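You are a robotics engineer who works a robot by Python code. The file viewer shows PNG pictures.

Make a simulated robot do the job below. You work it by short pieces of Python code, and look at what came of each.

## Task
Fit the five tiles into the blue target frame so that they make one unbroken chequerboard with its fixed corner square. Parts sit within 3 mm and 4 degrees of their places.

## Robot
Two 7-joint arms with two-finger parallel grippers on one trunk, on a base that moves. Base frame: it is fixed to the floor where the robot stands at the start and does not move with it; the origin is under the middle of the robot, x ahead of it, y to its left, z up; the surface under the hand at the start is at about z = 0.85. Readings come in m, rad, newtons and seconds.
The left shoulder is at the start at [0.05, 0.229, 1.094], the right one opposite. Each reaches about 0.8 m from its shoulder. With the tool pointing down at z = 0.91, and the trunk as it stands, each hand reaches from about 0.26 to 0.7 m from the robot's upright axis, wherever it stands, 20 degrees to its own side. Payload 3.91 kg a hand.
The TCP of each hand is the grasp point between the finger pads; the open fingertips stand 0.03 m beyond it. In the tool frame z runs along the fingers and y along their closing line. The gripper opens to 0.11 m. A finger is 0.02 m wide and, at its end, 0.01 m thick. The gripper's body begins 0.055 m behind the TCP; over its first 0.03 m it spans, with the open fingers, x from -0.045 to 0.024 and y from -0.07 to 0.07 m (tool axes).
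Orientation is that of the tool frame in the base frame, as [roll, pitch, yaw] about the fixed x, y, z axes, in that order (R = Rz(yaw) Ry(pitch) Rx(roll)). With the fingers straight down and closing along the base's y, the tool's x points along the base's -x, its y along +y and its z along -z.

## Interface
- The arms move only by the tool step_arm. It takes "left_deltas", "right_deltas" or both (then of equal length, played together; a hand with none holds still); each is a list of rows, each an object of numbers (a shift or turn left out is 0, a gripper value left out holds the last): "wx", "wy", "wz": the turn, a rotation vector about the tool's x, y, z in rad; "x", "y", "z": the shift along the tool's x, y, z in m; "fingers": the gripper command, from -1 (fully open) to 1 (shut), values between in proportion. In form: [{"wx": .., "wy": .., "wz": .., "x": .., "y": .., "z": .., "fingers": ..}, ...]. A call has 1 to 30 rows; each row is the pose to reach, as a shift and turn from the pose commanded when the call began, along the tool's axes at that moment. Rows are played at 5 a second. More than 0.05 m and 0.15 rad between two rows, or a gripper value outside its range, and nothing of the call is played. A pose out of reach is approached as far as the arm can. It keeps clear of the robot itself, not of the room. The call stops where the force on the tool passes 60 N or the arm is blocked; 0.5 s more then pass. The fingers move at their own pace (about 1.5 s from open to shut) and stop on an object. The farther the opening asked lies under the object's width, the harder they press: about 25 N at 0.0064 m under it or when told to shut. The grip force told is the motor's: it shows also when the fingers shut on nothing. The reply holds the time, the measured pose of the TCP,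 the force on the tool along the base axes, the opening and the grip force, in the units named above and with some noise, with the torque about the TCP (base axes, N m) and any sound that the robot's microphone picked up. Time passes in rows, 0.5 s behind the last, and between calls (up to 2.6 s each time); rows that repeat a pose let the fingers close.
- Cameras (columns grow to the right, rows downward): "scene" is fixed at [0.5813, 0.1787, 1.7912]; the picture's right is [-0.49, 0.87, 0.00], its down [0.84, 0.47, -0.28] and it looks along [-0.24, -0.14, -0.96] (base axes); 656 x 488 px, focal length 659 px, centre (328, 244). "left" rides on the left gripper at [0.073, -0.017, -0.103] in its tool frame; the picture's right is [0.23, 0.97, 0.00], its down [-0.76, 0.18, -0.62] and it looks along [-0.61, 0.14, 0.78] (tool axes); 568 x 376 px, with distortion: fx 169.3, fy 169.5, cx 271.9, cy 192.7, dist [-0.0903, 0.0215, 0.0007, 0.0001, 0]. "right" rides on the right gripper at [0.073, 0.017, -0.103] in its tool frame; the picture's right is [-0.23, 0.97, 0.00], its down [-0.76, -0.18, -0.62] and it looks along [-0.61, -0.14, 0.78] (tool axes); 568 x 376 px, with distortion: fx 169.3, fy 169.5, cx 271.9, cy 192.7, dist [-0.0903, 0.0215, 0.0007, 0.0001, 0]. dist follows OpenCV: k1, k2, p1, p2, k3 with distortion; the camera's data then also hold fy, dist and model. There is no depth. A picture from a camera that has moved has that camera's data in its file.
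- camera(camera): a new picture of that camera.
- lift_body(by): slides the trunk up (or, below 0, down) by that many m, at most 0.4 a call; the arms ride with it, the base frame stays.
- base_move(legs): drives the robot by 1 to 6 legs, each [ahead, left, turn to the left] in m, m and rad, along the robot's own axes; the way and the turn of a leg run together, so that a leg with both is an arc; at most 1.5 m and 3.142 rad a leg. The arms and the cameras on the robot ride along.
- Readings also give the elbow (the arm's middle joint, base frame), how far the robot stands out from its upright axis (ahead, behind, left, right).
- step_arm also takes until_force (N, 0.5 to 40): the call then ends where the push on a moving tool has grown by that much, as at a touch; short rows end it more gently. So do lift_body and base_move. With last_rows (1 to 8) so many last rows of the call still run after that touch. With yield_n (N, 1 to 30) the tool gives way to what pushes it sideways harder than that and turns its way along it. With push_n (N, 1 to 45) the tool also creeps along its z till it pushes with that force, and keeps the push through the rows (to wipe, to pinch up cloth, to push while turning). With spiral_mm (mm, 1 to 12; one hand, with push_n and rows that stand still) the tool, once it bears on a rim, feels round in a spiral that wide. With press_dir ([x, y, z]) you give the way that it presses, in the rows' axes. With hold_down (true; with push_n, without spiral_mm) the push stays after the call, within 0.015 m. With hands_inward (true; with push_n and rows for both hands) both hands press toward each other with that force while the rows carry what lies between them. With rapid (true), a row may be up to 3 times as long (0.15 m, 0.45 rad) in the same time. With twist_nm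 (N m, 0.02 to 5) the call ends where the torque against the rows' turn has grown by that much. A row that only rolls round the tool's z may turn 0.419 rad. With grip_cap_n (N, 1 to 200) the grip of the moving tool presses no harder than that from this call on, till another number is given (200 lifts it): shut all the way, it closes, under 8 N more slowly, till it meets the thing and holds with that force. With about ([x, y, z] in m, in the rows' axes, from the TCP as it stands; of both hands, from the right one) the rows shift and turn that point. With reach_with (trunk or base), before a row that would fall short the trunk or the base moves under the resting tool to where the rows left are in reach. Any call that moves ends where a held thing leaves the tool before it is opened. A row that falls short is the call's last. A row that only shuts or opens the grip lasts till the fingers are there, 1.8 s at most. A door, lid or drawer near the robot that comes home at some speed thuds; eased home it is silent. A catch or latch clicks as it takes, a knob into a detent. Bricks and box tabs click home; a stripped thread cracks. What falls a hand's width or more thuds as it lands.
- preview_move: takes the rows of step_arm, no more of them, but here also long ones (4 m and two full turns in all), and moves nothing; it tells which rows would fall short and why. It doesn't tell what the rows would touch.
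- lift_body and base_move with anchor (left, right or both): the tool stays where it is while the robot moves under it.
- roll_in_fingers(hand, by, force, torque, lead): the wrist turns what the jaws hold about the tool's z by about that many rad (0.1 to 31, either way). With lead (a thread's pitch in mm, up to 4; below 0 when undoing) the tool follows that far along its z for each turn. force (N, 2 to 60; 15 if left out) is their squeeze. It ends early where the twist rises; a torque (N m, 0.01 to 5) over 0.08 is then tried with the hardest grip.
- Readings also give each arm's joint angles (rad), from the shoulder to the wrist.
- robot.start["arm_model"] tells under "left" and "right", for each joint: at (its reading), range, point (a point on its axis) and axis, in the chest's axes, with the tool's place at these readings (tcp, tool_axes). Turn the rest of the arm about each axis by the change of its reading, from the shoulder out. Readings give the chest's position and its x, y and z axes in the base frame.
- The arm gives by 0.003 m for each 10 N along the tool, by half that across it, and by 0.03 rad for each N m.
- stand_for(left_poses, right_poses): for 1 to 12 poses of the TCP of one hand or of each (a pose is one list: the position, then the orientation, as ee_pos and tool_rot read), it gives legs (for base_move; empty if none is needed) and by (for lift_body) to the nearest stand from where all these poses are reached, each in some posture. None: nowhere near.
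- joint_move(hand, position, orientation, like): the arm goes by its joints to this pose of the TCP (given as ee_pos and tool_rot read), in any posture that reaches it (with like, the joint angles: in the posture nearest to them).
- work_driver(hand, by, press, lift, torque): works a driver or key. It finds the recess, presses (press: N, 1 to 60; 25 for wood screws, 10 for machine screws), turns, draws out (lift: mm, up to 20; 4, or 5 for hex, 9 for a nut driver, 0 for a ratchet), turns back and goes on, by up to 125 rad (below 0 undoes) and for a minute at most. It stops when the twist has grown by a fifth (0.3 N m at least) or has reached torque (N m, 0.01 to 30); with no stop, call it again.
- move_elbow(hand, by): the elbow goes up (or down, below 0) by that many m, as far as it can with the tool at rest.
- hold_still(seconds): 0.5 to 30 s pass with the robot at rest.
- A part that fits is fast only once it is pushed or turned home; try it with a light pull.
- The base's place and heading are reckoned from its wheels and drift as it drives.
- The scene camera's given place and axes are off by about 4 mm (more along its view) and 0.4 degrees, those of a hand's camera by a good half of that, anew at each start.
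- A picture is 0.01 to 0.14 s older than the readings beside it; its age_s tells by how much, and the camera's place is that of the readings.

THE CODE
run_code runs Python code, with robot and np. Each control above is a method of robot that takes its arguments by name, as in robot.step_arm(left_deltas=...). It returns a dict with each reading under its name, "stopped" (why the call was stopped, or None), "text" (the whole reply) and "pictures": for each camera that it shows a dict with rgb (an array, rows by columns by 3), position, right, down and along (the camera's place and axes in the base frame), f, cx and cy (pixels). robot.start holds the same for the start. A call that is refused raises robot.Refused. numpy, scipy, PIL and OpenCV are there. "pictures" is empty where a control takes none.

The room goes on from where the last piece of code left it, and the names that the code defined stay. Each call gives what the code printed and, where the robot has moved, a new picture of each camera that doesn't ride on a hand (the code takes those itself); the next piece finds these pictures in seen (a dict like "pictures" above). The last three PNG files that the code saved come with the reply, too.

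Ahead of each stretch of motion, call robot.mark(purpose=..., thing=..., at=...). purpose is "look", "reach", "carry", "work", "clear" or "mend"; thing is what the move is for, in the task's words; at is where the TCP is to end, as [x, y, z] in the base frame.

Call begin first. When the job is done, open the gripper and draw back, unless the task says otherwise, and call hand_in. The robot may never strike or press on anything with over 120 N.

Request:
begin()

```text
The code runs in /workdir/runs/start0.
clock: 0.0
left_ee_pos: [0.4104, 0.2925, 1.173]
left_tool_rot: [3.141, -0.001, -3.139]
left_contact_force: [-0.4, -0.3, 0.2]
left_ft_torque: [0.0, -0.02, 0.01]
left_finger_gap: 0.11
left_finger_force: 0.0
left_joint angles: [-0.354, 2.409, 0.698, 1.593, 2.353, -1.691, 0.52]
left_elbow: [0.1467, 0.4281, 1.3128]
right_ee_pos: [0.4012, -0.1131, 1.1986]
right_tool_rot: [3.141, 0.002, -3.141]
right_contact_force: [-0.3, -0.2, 0.4]
right_ft_torque: [-0.02, -0.02, 0.0]
right_finger_gap: 0.11
right_finger_force: 0.1
right_joint angles: [2.149, 0.482, -1.396, 1.506, -1.042, 2.011, -1.95]
right_elbow: [0.2863, -0.3554, 1.252]
trunk travel left (down, up): [-0.314, 0.189]
robot x, y, heading: [0.0018, 0.0049, 0.001]
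stands out: [0.458, 0.295, 0.501, 0.422]
chest position: [-0.0003, -0.0001, 1.0943]
chest axes: [[1.0, 0.0, 0.0], [0.0, 1.0, 0.0], [0.0, 0.0, 1.0]]
at 0 s; pictures: scene
```

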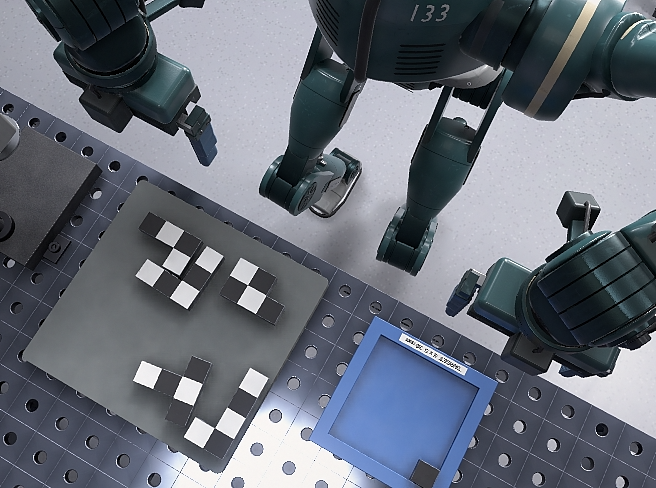

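```python
from PIL import Image
import cv2
print(robot.start.keys())
p=robot.start['pictures']['scene']
print({k:v for k,v in p.items() if k!='rgb'})
def save(name,rgb,s=1,box=None):
    im=Image.fromarray(rgb)
    if box: im=im.crop(box)
    im=im.resize((int(im.width*s),int(im.height*s)),Image.LANCZOS); im.save(name)
save('a.png',p['rgb'],3,(10,160,340,488))
L=robot.camera(camera='left'); R=robot.camera(camera='right')
print(L['text'])
save('l.png',L['pictures']['left']['rgb'],2); save('r.png',R['pictures']['right']['rgb'],2)
print({k:v for k,v in L['pictures']['left'].items() if k!='rgb'})
print(robot.start['arm_model'])
```

```text
dict_keys(['stopped', 'text', 'clock', 'left_ee_pos', 'left_tool_rot', 'left_contact_force', 'left_ft_torque', 'left_finger_gap', 'left_finger_force', 'left_joint angles', 'left_elbow', 'right_ee_pos', 'right_tool_rot', 'right_contact_force', 'right_ft_torque', 'right_finger_gap', 'right_finger_force', 'right_joint angles', 'right_elbow', 'trunk travel left (down, up)', 'robot x, y, heading', 'stands out', 'chest position', 'chest axes', 'pictures', 'arm_model'])
{'position': array([0.5813, 0.1787, 1.7912]), 'right': array([-0.487 ,  0.8734,  0.    ]), 'down': array([ 0.8389,  0.4678, -0.2784]), 'along': array([-0.2431, -0.1356, -0.9605]), 'f': 659.2, 'cx': 328.0, 'cy': 244.0, 'age_s': 0.083}
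taken
{'position': array([0.3393, 0.2765, 1.2763]), 'right': array([-2.284e-01,  9.735e-01, -1.000e-04]), 'down': array([0.7607, 0.1786, 0.624 ]), 'along': array([ 0.6075,  0.1424, -0.7814]), 'f': 169.3, 'cx': 271.9, 'cy': 192.7, 'fy': 169.5, 'dist': array([-0.0903,  0.0215,  0.0007,  0.0001,  0.    ]), 'model': 'radial', 'age_s': 0.05}
{'left': {'at': [-0.35483, 2.40786, 0.69743, 1.59366, 2.35201, -1.69175, 0.52011], 'range': [[-1.15192, 2.96706], [-0.40143, 2.56563], [-2.56563, 2.56563], [0.03491, 2.51327], [-2.86234, 2.86234], [-2.00713, 2.00713], [-3.00197, 3.00197]], 'point': [[0.05, 0.1646, 0.0], [0.05, 0.229, 0.0], [0.074, 0.2913, 0.0648], [0.1473, 0.4271, 0.2186], [0.2357, 0.393, 0.2442], [0.4115, 0.2926, 0.269], [0.4116, 0.2926, 0.214]], 'axis': [[0.0, -1.0, 0.0], [0.9377, 0.0, -0.3474], [-0.258, -0.6697, -0.6964], [0.4239, 0.5692, -0.7044], [-0.8621, 0.4921, -0.1211], [-0.4957, -0.8685, -0.0005], [-0.0007, -0.0002, 1.0]], 'slides': [False, False, False, False, False, False, False], 'tcp': [0.4116, 0.2926, 0.079], 'tool_axes': [[-1.0, -0.0014, -0.0007], [-0.0014, 1.0, 0.0002], [0.0007, 0.0002, -1.0]]}, 'right': {'at': [2.14798, 0.48189, -1.39591, 1.50587, -1.04126, 2.00992, -1.94936], 'range': [[-1.15192, 2.96706], [-0.40143, 2.56563], [-2.56563, 2.56563], [0.03491, 2.51327], [-2.86234, 2.86234], [-2.00713, 2.00713], [-3.00197, 3.00197]], 'point': [[0.05, -0.1646, 0.0], [0.05, -0.229, 0.0], [0.1191, -0.2721, 0.045], [0.286, -0.3552, 0.1578], [0.3326, -0.2849, 0.2078], [0.4009, -0.1134, 0.2945], [0.4009, -0.1133, 0.2395]], 'axis': [[0.0, -1.0, 0.0], [0.5456, 0.0, -0.838], [0.7426, -0.4634, 0.4835], [-0.6049, -0.1542, 0.7812], [0.335, 0.8407, 0.4254], [-0.929, 0.37, 0.0003], [-0.0002, 0.0003, -1.0]], 'slides': [False, False, False, False, False, False, False], 'tcp':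 [0.4009, -0.1133, 0.1045], 'tool_axes': [[-1.0, 0.0005, 0.0002], [0.0005, 1.0, 0.0003], [-0.0002, 0.0003, -1.0]]}}
at 0 s; pictures: a.png, l.png, r.png
```

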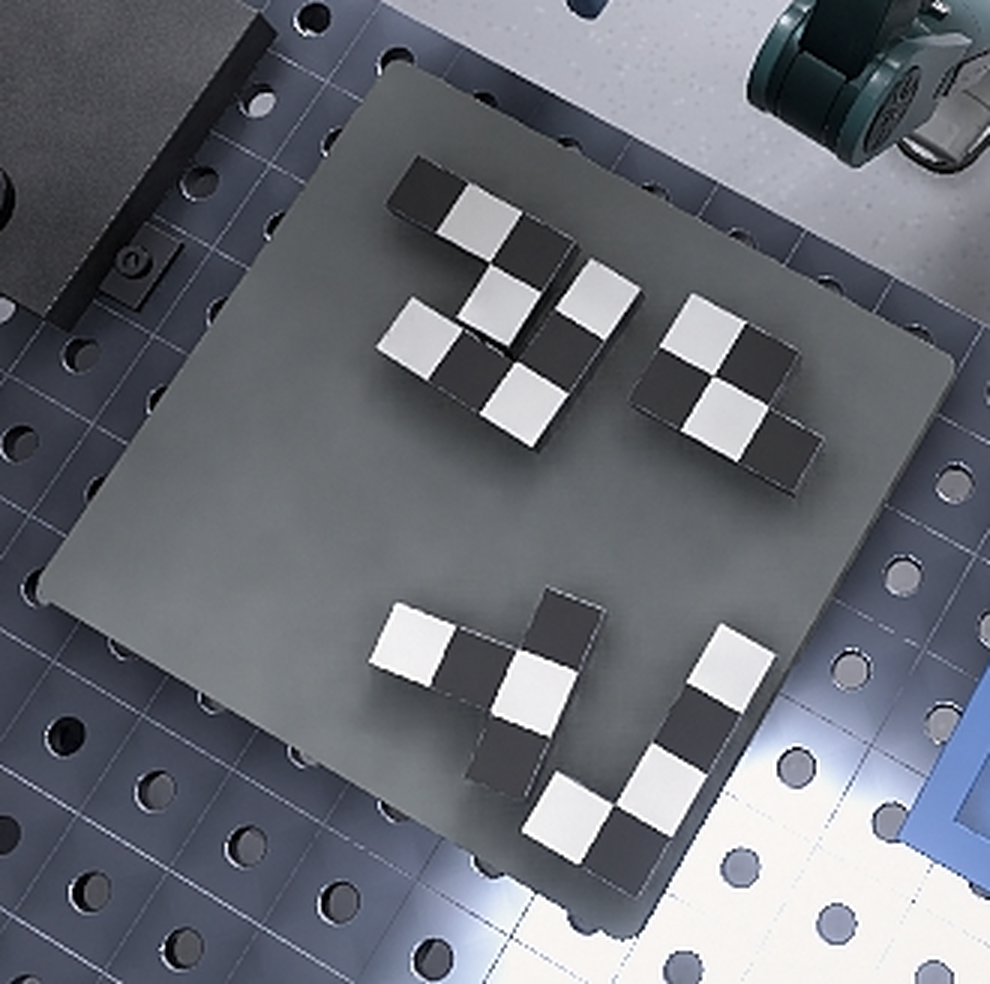

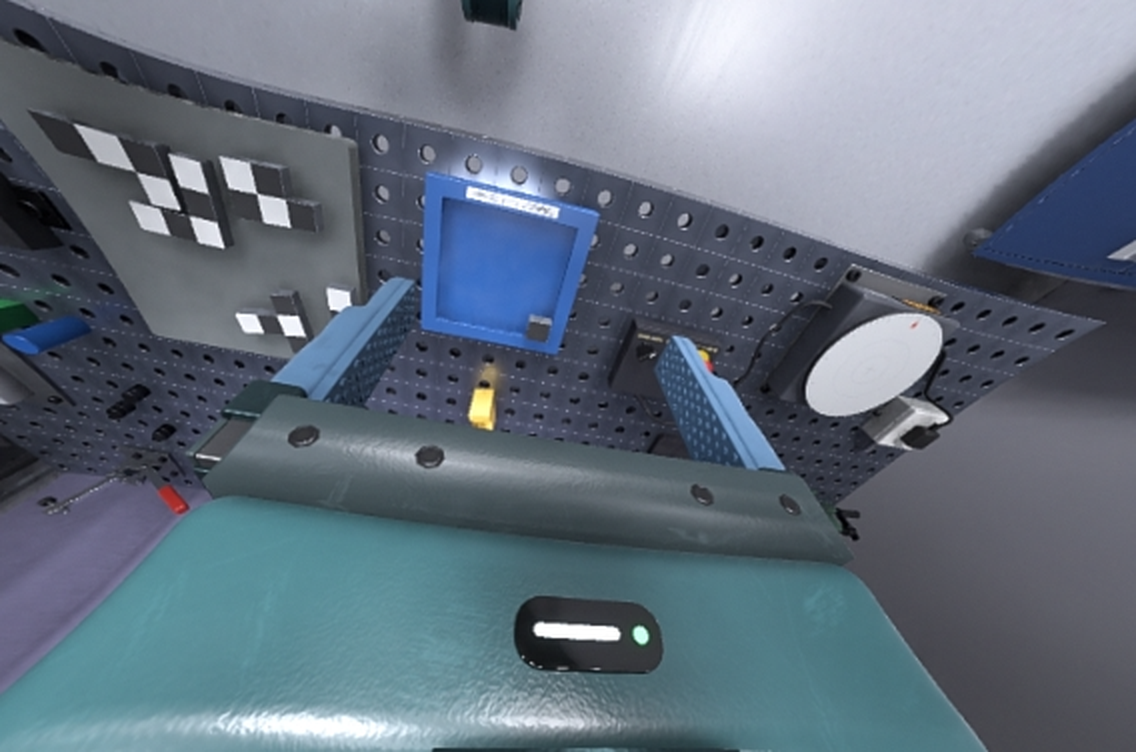

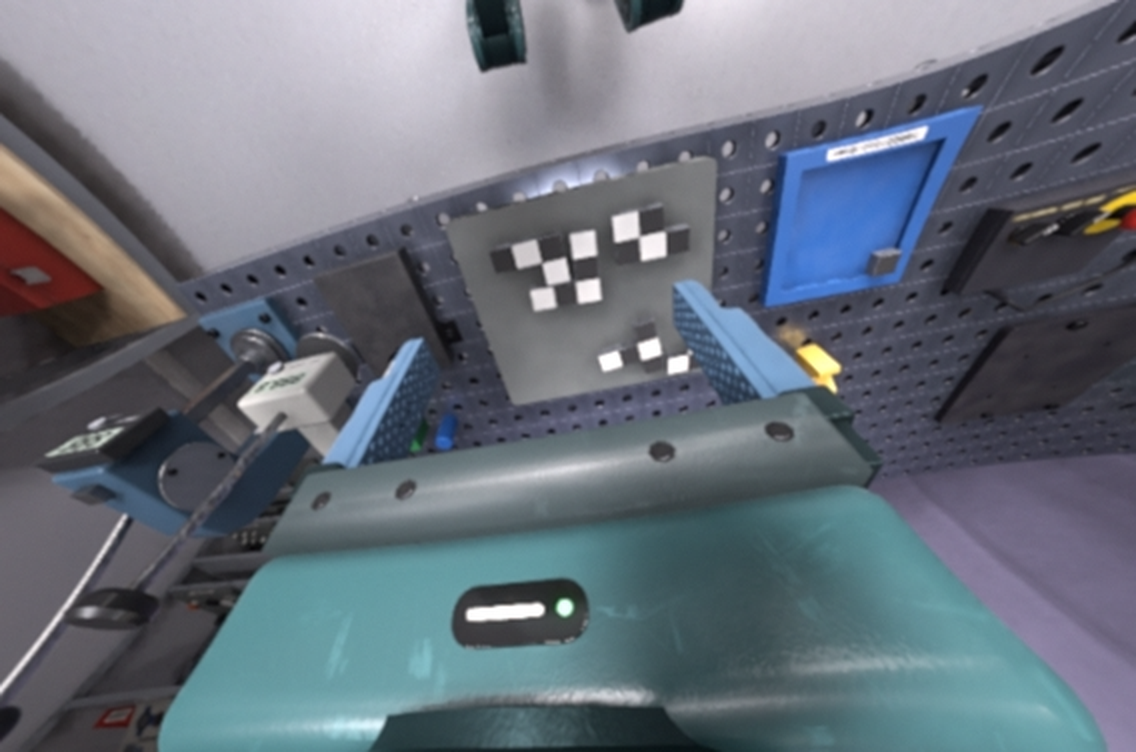

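```python
def avg(cam,n=8):
    ps=[robot.camera(camera=cam)['pictures'][cam] for i in range(n)]
    q=dict(ps[0]); q['rgb']=np.clip(np.mean([x['rgb'].astype(float) for x in ps],0)+.5,0,255).astype(np.uint8)
    for k in ['position','right','down','along']: q[k]=np.mean([x[k] for x in ps],0)
    return q
S0=avg('scene',12); L0=avg('left',12); R0=avg('right',12)
save('a.png',S0['rgb'],5,(300,300,510,488))
save('l.png',L0['rgb'],8,(195,70,315,190))
save('r.png',R0['rgb'],4,(220,40,500,220))
for c in (L0,R0): print({k:v for k,v in c.items() if k!='rgb'})
```

```text
{'position': array([0.3393, 0.2765, 1.2763]), 'right': array([-2.284e-01,  9.735e-01, -1.000e-04]), 'down': array([0.7607, 0.1786, 0.624 ]), 'along': array([ 0.6075,  0.1424, -0.7814]), 'f': 169.3, 'cx': 271.9, 'cy': 192.7, 'fy': 169.5, 'dist': array([-0.0903,  0.0215,  0.0007,  0.0001,  0.    ]), 'model': 'radial', 'age_s': 0.05}
{'position': array([ 0.3276, -0.0953,  1.3001]), 'right': array([2.292e-01, 9.734e-01, 5.000e-04]), 'down': array([ 0.7612, -0.1796,  0.6232]), 'along': array([ 0.6067, -0.1425, -0.7821]), 'f': 169.3, 'cx': 271.9, 'cy': 192.7, 'fy': 169.5, 'dist': array([-0.0903,  0.0215,  0.0007,  0.0001,  0.    ]), 'model': 'radial', 'age_s': 0.045}
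at 0 s; pictures: a.png, l.png, r.png
```

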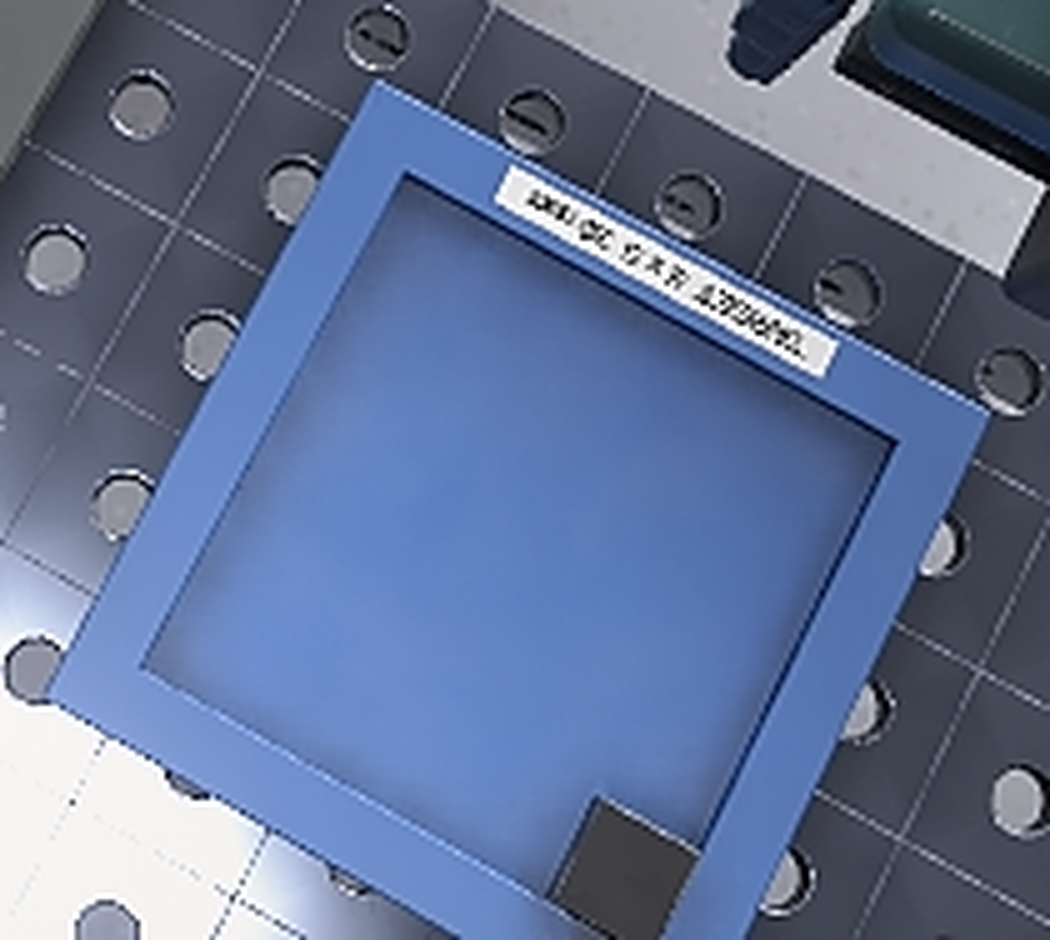

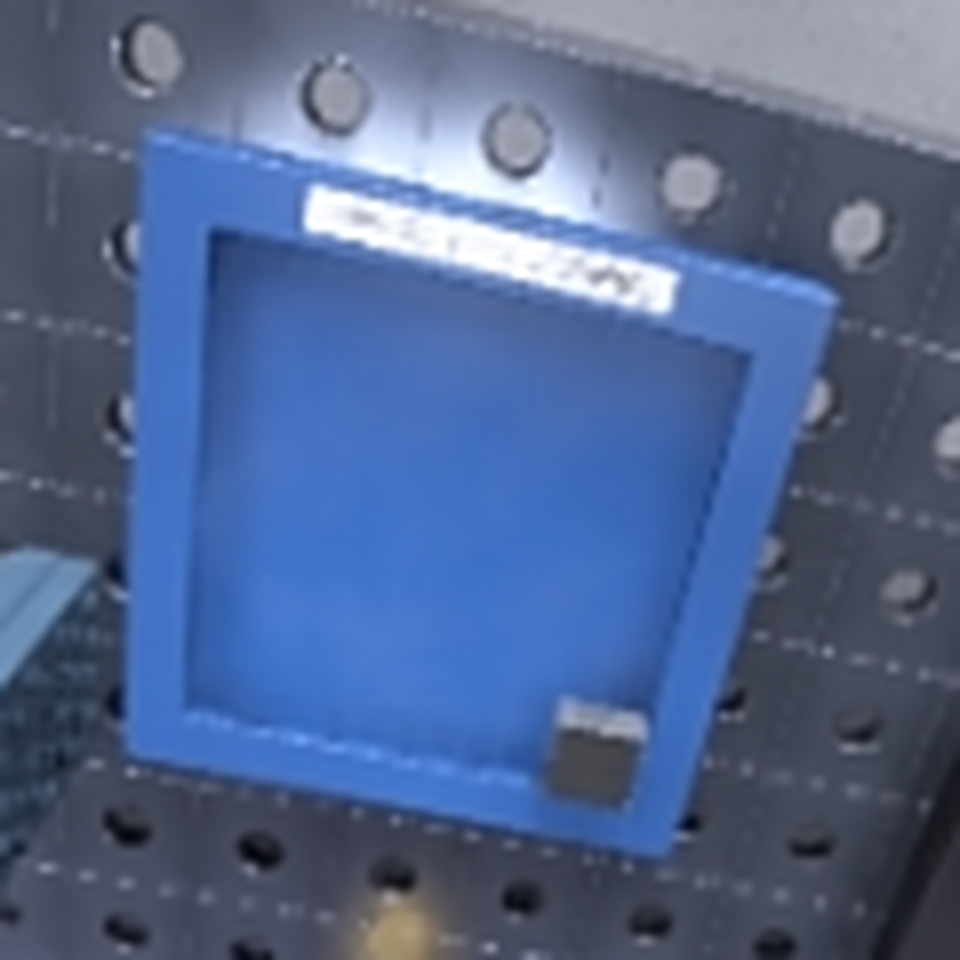

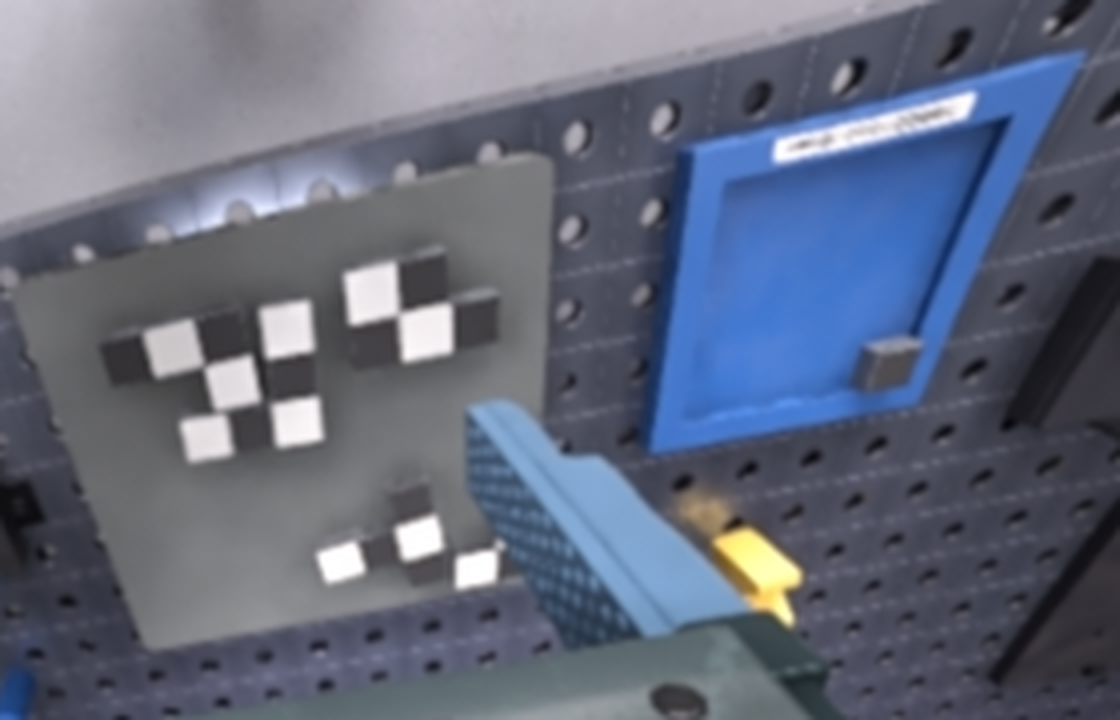

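```python
from scipy.spatial.transform import Rotation as Ro
from scipy.optimize import least_squares
from scipy import ndimage as ndi
def camR(c):
    M=np.array([c['right'],c['down'],c['along']]); u,s,vt=np.linalg.svd(M); return u@vt
def proj(c,P):
    P=np.asarray(P,float); q=(P-c['position'])@camR(c).T
    x=q[...,0]/q[...,2]; y=q[...,1]/q[...,2]
    if 'dist' in c:
        k1,k2,p1,p2,k3=c['dist']; r=x*x+y*y; d=1+k1*r+k2*r*r+k3*r**3
        x,y=x*d+2*p1*x*y+p2*(r+2*x*x), y*d+p1*(r+2*y*y)+2*p2*x*y
    return np.stack([c['f']*x+c['cx'],c.get('fy',c['f'])*y+c['cy']],-1)
def ray(c,uv):
    uv=np.asarray(uv,float).reshape(-1,2)
    K=np.array([[c['f'],0,c['cx']],[0,c.get('fy',c['f']),c['cy']],[0,0,1]])
    n=cv2.undistortPointsIter(uv.reshape(-1,1,2),K,np.array(c.get('dist',np.zeros(5))),None,None,(3,100,1e-9)).reshape(-1,2)
    return np.c_[n,np.ones(len(n))]@camR(c)
def back(c,uv,z):
    d=ray(c,uv); return c['position']+d*((z-c['position'][2])/d[:,2])[:,None]
def rect(c,z,x0,x1,y0,y1,s=0.0005):
    xs=np.arange(x0,x1,s); ys=np.arange(y0,y1,s)
    Y,X=np.meshgrid(ys,xs); uv=proj(c,np.stack([X,Y,np.full_like(X,z)],-1)).astype(np.float32)
    return cv2.remap(c['rgb'],uv[...,0],uv[...,1],cv2.INTER_CUBIC)
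pts={'L4':[(418,157),(578,243),(513,347),(457,315),(492,263),(385,205)],
'V':[(593,258),(641,291),(536,447),(375,346),(413,297),(516,362)],
'P':[(693,293),(800,350),(768,405),(823,437),(793,493),(629,403)],
'T':[(548,589),(604,608),(527,797),(466,775),(490,714),(369,661),(397,602),(520,650)],
'L5':[(724,624),(774,657),(637,897),(522,830),(558,770),(616,805)]}
np.set_printoptions(precision=4,suppress=True,linewidth=160)
for k,v in pts.items():
    P=back(S0,np.array(v)/3+[10,160]-.5,0.88); print(k,P[:,:2].round(4).tolist(),np.linalg.norm(P-np.roll(P,-1,0),axis=1))
for n,c in (('a',S0),('l',L0),('r',R0)): save(n+'.png',rect(c,0.88,0.33,0.78,-0.3,0.42,0.0006))
```

```text
L4 [[0.4353, -0.2022], [0.4344, -0.1109], [0.4929, -0.1104], [0.4927, -0.1421], [0.4629, -0.1416], [0.4636, -0.2026]] [0.0913 0.0585 0.0317 0.0297 0.061  0.0283]
V [[0.4373, -0.1006], [0.44, -0.0719], [0.528, -0.0751], [0.5243, -0.1677], [0.4955, -0.1653], [0.4983, -0.1052]] [0.0288 0.0881 0.0927 0.0289 0.0601 0.0612]
P [[0.4288, -0.0497], [0.428, 0.009], [0.4582, 0.0093], [0.4588, 0.0395], [0.4883, 0.0406], [0.4891, -0.0482]] [0.0587 0.0302 0.0302 0.0295 0.0888 0.0604]
T [[0.5809, -0.0349], [0.5757, -0.008], [0.663, 0.0062], [0.6682, -0.0226], [0.6407, -0.0277], [0.6477, -0.0883], [0.6194, -0.0919], [0.6103, -0.0312]] [0.0274 0.0884 0.0293 0.028  0.061  0.0285 0.0614 0.0296]
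L5 [[0.5553, 0.0436], [0.5569, 0.0709], [0.6752, 0.0712], [0.6759, 0.0119], [0.6464, 0.012], [0.6466, 0.0426]] [0.0274 0.1183 0.0593 0.0295 0.0305 0.0914]
at 0 s; pictures: a.png, l.png, r.png
```

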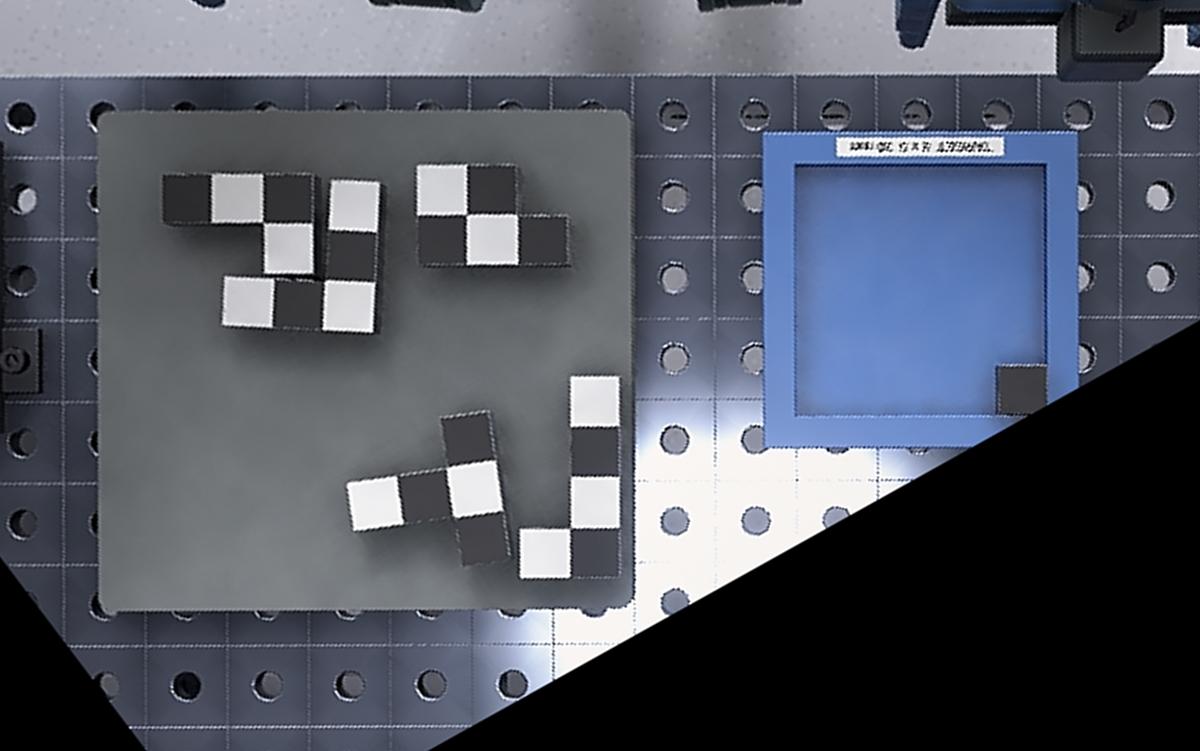

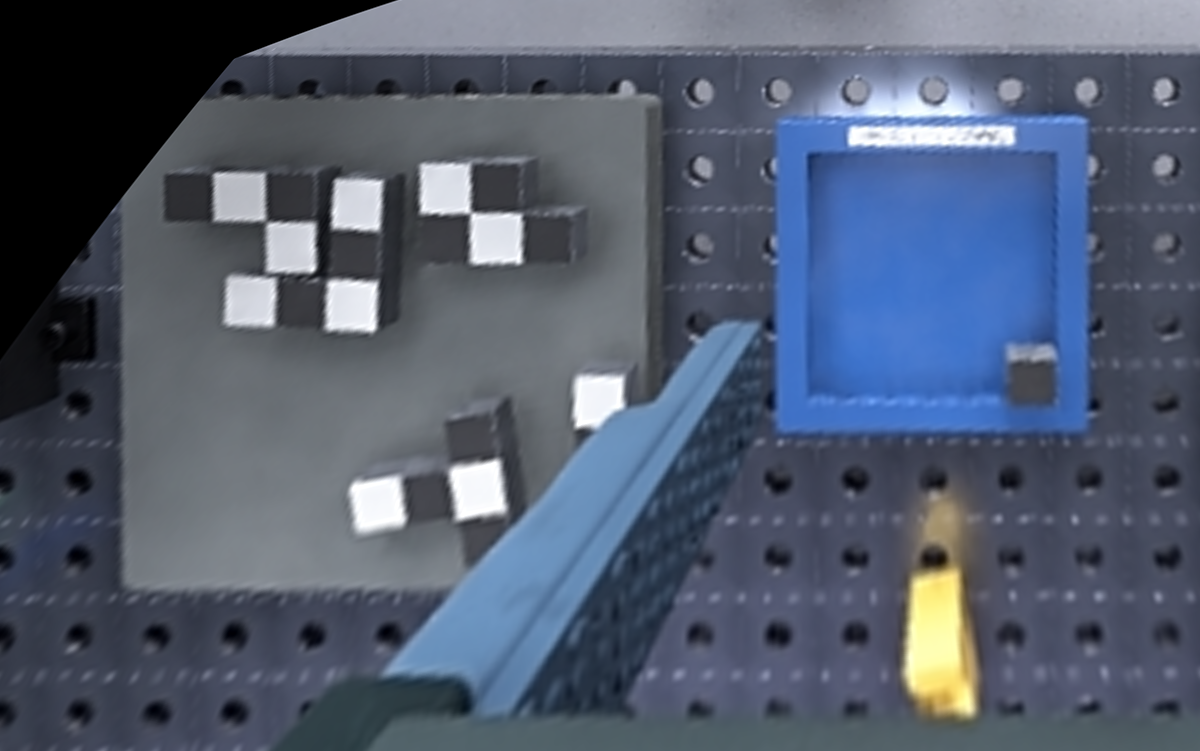

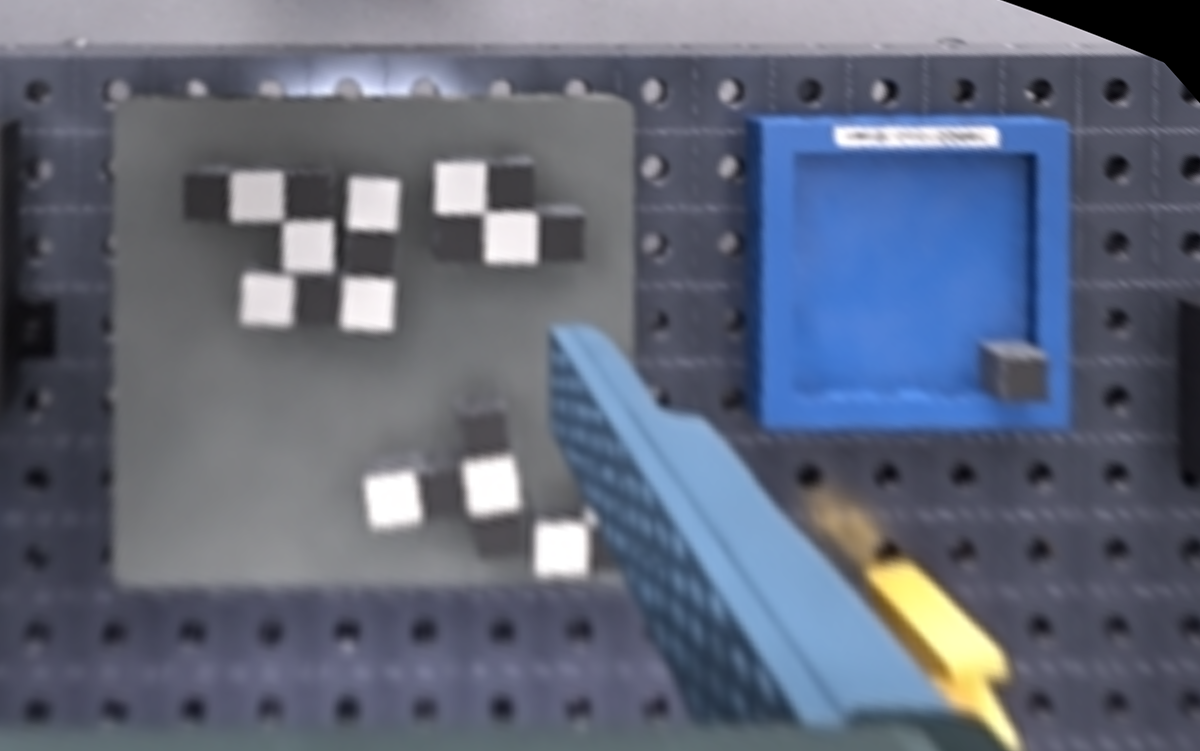

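```python
# cells (i along x, j along y, colour 1=white) as they lie now
tiles={'L4':[(0,0,0),(0,1,1),(0,2,0),(1,2,1)],
'V':[(0,2,1),(1,2,0),(2,2,1),(2,1,0),(2,0,1)],
'P':[(0,0,1),(0,1,0),(1,0,0),(1,1,1),(1,2,0)],
'T':[(0,2,0),(1,2,1),(2,2,0),(1,1,0),(1,0,1)],
'L5':[(0,1,1),(1,1,0),(2,1,1),(3,1,0),(3,0,1)]}
def rotc(i,j,k):
    for _ in range(k%4): i,j=-j,i
    return i,j
def places(n,col=True):
    out=[]
    for k in range(4):
        for a in range(-4,9):
            for b in range(-4,9):
                cs=[(rotc(i,j,k)[0]+a,rotc(i,j,k)[1]+b,c) for i,j,c in tiles[n]]
                if all(0<=i<5 and 0<=j<5 and (i,j)!=(4,4) and (not col or (i+j)%2==c) for i,j,c in cs): out.append((k,a,b,frozenset((i,j) for i,j,c in cs)))
    return out
names=list(tiles); PL={n:places(n) for n in names}; sols=[]
def rec(i,used,cur):
    if i==5: sols.append(dict(cur)); return
    for p in PL[names[i]]:
        if not p[3]&used: cur[names[i]]=p; rec(i+1,used|p[3],cur)
rec(0,frozenset(),{})
for s in sols:
    g=[['##']*5 for _ in range(5)]
    for n,p in s.items():
        for i,j in p[3]: g[i][j]=n.ljust(2)
    print({n:p[:3] for n,p in s.items()}); print('\n'.join(' '.join(r) for r in g))
save('a.png',S0['rgb'],7,(125,200,295,335))
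save('l.png',L0['rgb'],7,(5,45,185,175))
save('r.png',S0['rgb'],7,(120,345,285,480))
```

```text
{'L4': (1, 2, 0), 'V': (0, 1, 2), 'P': (3, 1, 2), 'T': (1, 2, 2), 'L5': (3, 3, 3)}
L4 L4 T  T  T 
L4 P  P  T  V 
L4 P  P  T  V 
L5 P  V  V  V 
L5 L5 L5 L5 ##
at 0 s; pictures: a.png, l.png, r.png
```

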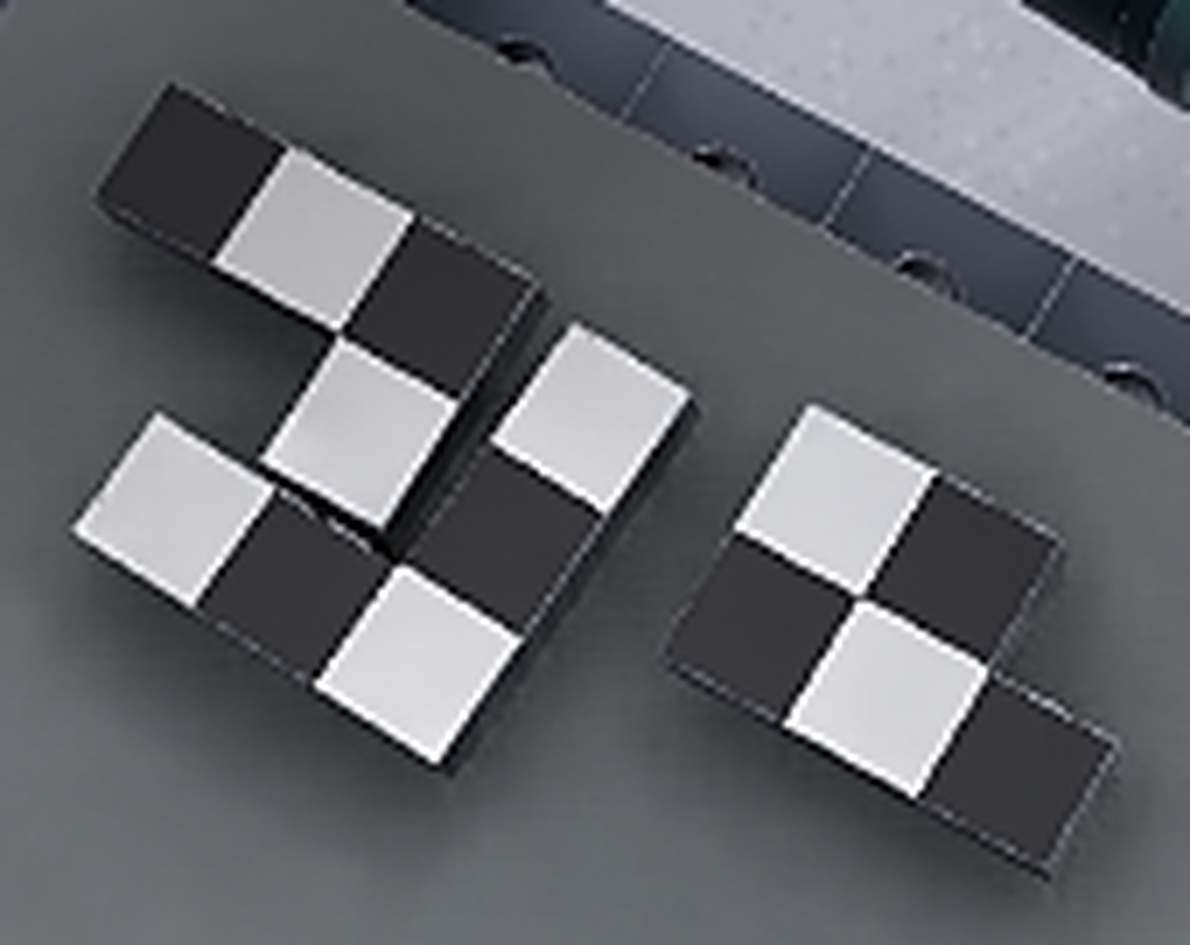

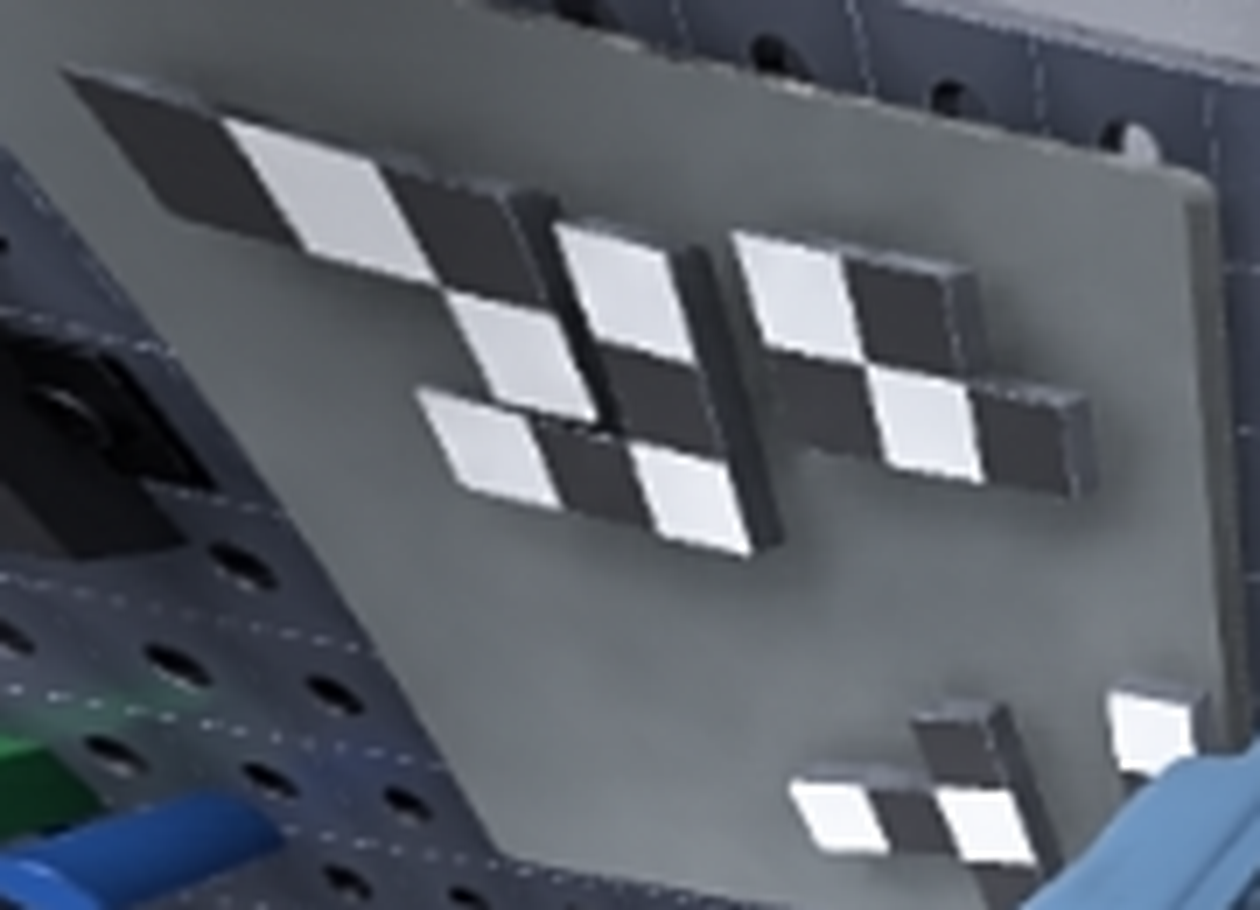

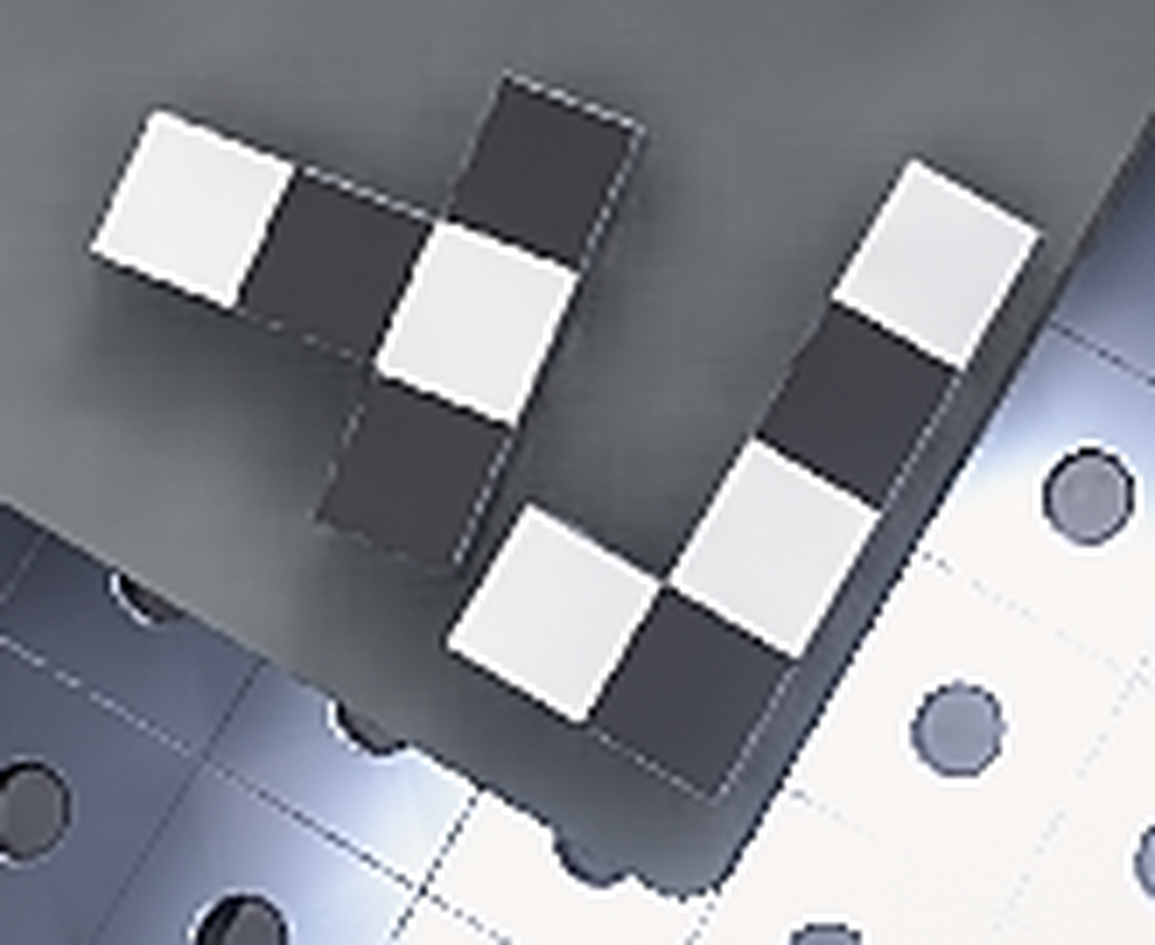

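```python
C=0.03
def Rz2(a): return np.array([[np.cos(a),-np.sin(a)],[np.sin(a),np.cos(a)]])
pose={'L4':[0.449,-0.187,0.0],'V':[0.4505,-0.147,-0.04],'P':[0.4435,-0.035,0.005],'T':[0.6035,-0.080,0.14],'L5':[0.571,0.027,0.0]}
def gray(c): return (c['rgb'].astype(float)/255).mean(2)
def white_samples(n,ns=5,sh=0.0005):
    occ={(i,j) for i,j,_ in tiles[n]}; P=[];N=[]
    for i,j,w in tiles[n]:
        if not w: continue
        for d in [(1,0),(-1,0),(0,1),(0,-1)]:
            h=C/2-(0 if (i+d[0],j+d[1]) in occ else sh)
            for t in np.linspace(-.009,.009,ns):
                P.append([i*C+d[0]*h-d[1]*t,j*C+d[1]*h+d[0]*t]); N.append(d)
    return np.array(P),np.array(N,float)
def world(p,loc,z): return np.c_[loc@Rz2(p[2]).T+p[:2],np.full(len(loc),z)]
def find_edges(c,img,P,N,rng=3.0,sign=-1,T=None):
    # P 3D points, N outward 3D normal; returns the found pixel, pixel normal, strength
    if T is None: T=np.cross([0,0,1.],N)
    u=proj(c,P); t=proj(c,P+T*1e-3)-u; t/=np.linalg.norm(t,axis=1)[:,None]
    nn=np.c_[-t[:,1],t[:,0]]; nn*=np.sign(((proj(c,P+N*1e-3)-u)*nn).sum(1))[:,None]
    s=np.arange(-rng-2,rng+2.01,0.1); prof=0
    for o in (-.7,0,.7):
        q=u[:,None]+nn[:,None]*s[None,:,None]+t[:,None]*o
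        prof=prof+ndi.map_coordinates(img,[q[...,1],q[...,0]],order=3,mode='nearest')/3
    g=ndi.gaussian_filter1d(prof,6,axis=1,order=1)*10
    g=np.abs(g) if sign==0 else g*sign
    g[:,np.abs(s)>rng]=-1; k=g.argmax(1); st=g[np.arange(len(k)),k]
    H,W=img.shape
    st[(np.abs(s[k])>rng-.15)|(u[:,0]<3)|(u[:,0]>W-4)|(u[:,1]<3)|(u[:,1]>H-4)]=0
    return u+nn*s[k][:,None],nn,st
def adj(c,e):
    q=dict(c); M=camR(c); M2=(M.T@Ro.from_rotvec(e[3:6]).as_matrix()).T
    q['position']=c['position']+M.T@e[:3]; q['right'],q['down'],q['along']=M2
    if len(e)>6: q['cx']=c['cx']+e[6]; q['cy']=c['cy']+e[7]
    return q
cams=[S0,L0,R0]
# white blob centres first
obs=[]
for ci,c in enumerate(cams):
    im=rect(c,0.88,0.40,0.70,-0.25,0.1,0.0005).mean(2)
    m=ndi.binary_opening(im>165,np.ones((15,15))); lab,nl=ndi.label(ndi.binary_erosion(m,np.ones((9,9))))
    for l in range(1,nl+1):
        a=(lab==l).sum(); ce=np.array(ndi.center_of_mass(lab==l))*.0005+[.40,-.25]
        for n in tiles:
            for i,j,w in tiles[n]:
                if w and np.linalg.norm(world(pose[n],np.array([[i*C,j*C]]),0)[0,:2]-ce)<0.015 and a>2200 and not (ci==1 and n=='L5'):
                    obs.append((ci,n,i,j,proj(c,np.r_[ce,.88])))
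print(len(obs))
sig=[np.array([.004,.004,.006,.007,.007,.007])]+[np.array([.0023,.0023,.0035,.004,.004,.004])]*2
def unpack(x): return {n:x[3*k:3*k+3] for k,n in enumerate(names)},x[15],x[16:34].reshape(3,6)
def res(x):
    ps,z,E=unpack(x); cs=[adj(c,e) for c,e in zip(cams,E)]
    r=[(proj(cs[ci],world(ps[n],np.array([[i*C,j*C]]),z)[0])-u)/.12 for ci,n,i,j,u in obs]
    return np.concatenate(r+[e/s for e,s in zip(E,sig)])
x0=np.r_[np.concatenate([pose[n] for n in names]),.88,np.zeros(18)]
o=least_squares(res,x0); ps,zt,E=unpack(o.x); sd=np.sqrt(np.diag(np.linalg.inv(o.jac.T@o.jac)))
print(ps,zt,sd[15],E,np.sqrt(np.mean(o.fun**2)))
cs=[adj(c,e) for c,e in zip(cams,E)]
for n,c in zip('alr',cs): save(n+'.png',rect(c,0.86,0.385,0.615,0.135,0.365,0.00023))
```

```text
31
{'L4': array([ 0.4471, -0.177 ,  0.0065]), 'V': array([ 0.4484, -0.1378, -0.0495]), 'P': array([ 0.4417, -0.0258,  0.0062]), 'T': array([ 0.5987, -0.0702,  0.1421]), 'L5': array([0.5681, 0.035 , 0.0027])} 0.8840039845906126 0.002186361386261143 [[ 0.0013  0.0021  0.0022  0.      0.0073  0.0003]
 [ 0.0018  0.0005  0.0017  0.0004  0.0013  0.0018]
 [-0.0028  0.0004 -0.0015 -0.0023  0.0029  0.0004]] 0.6041069593149256
at 0 s; pictures: a.png, l.png, r.png
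```

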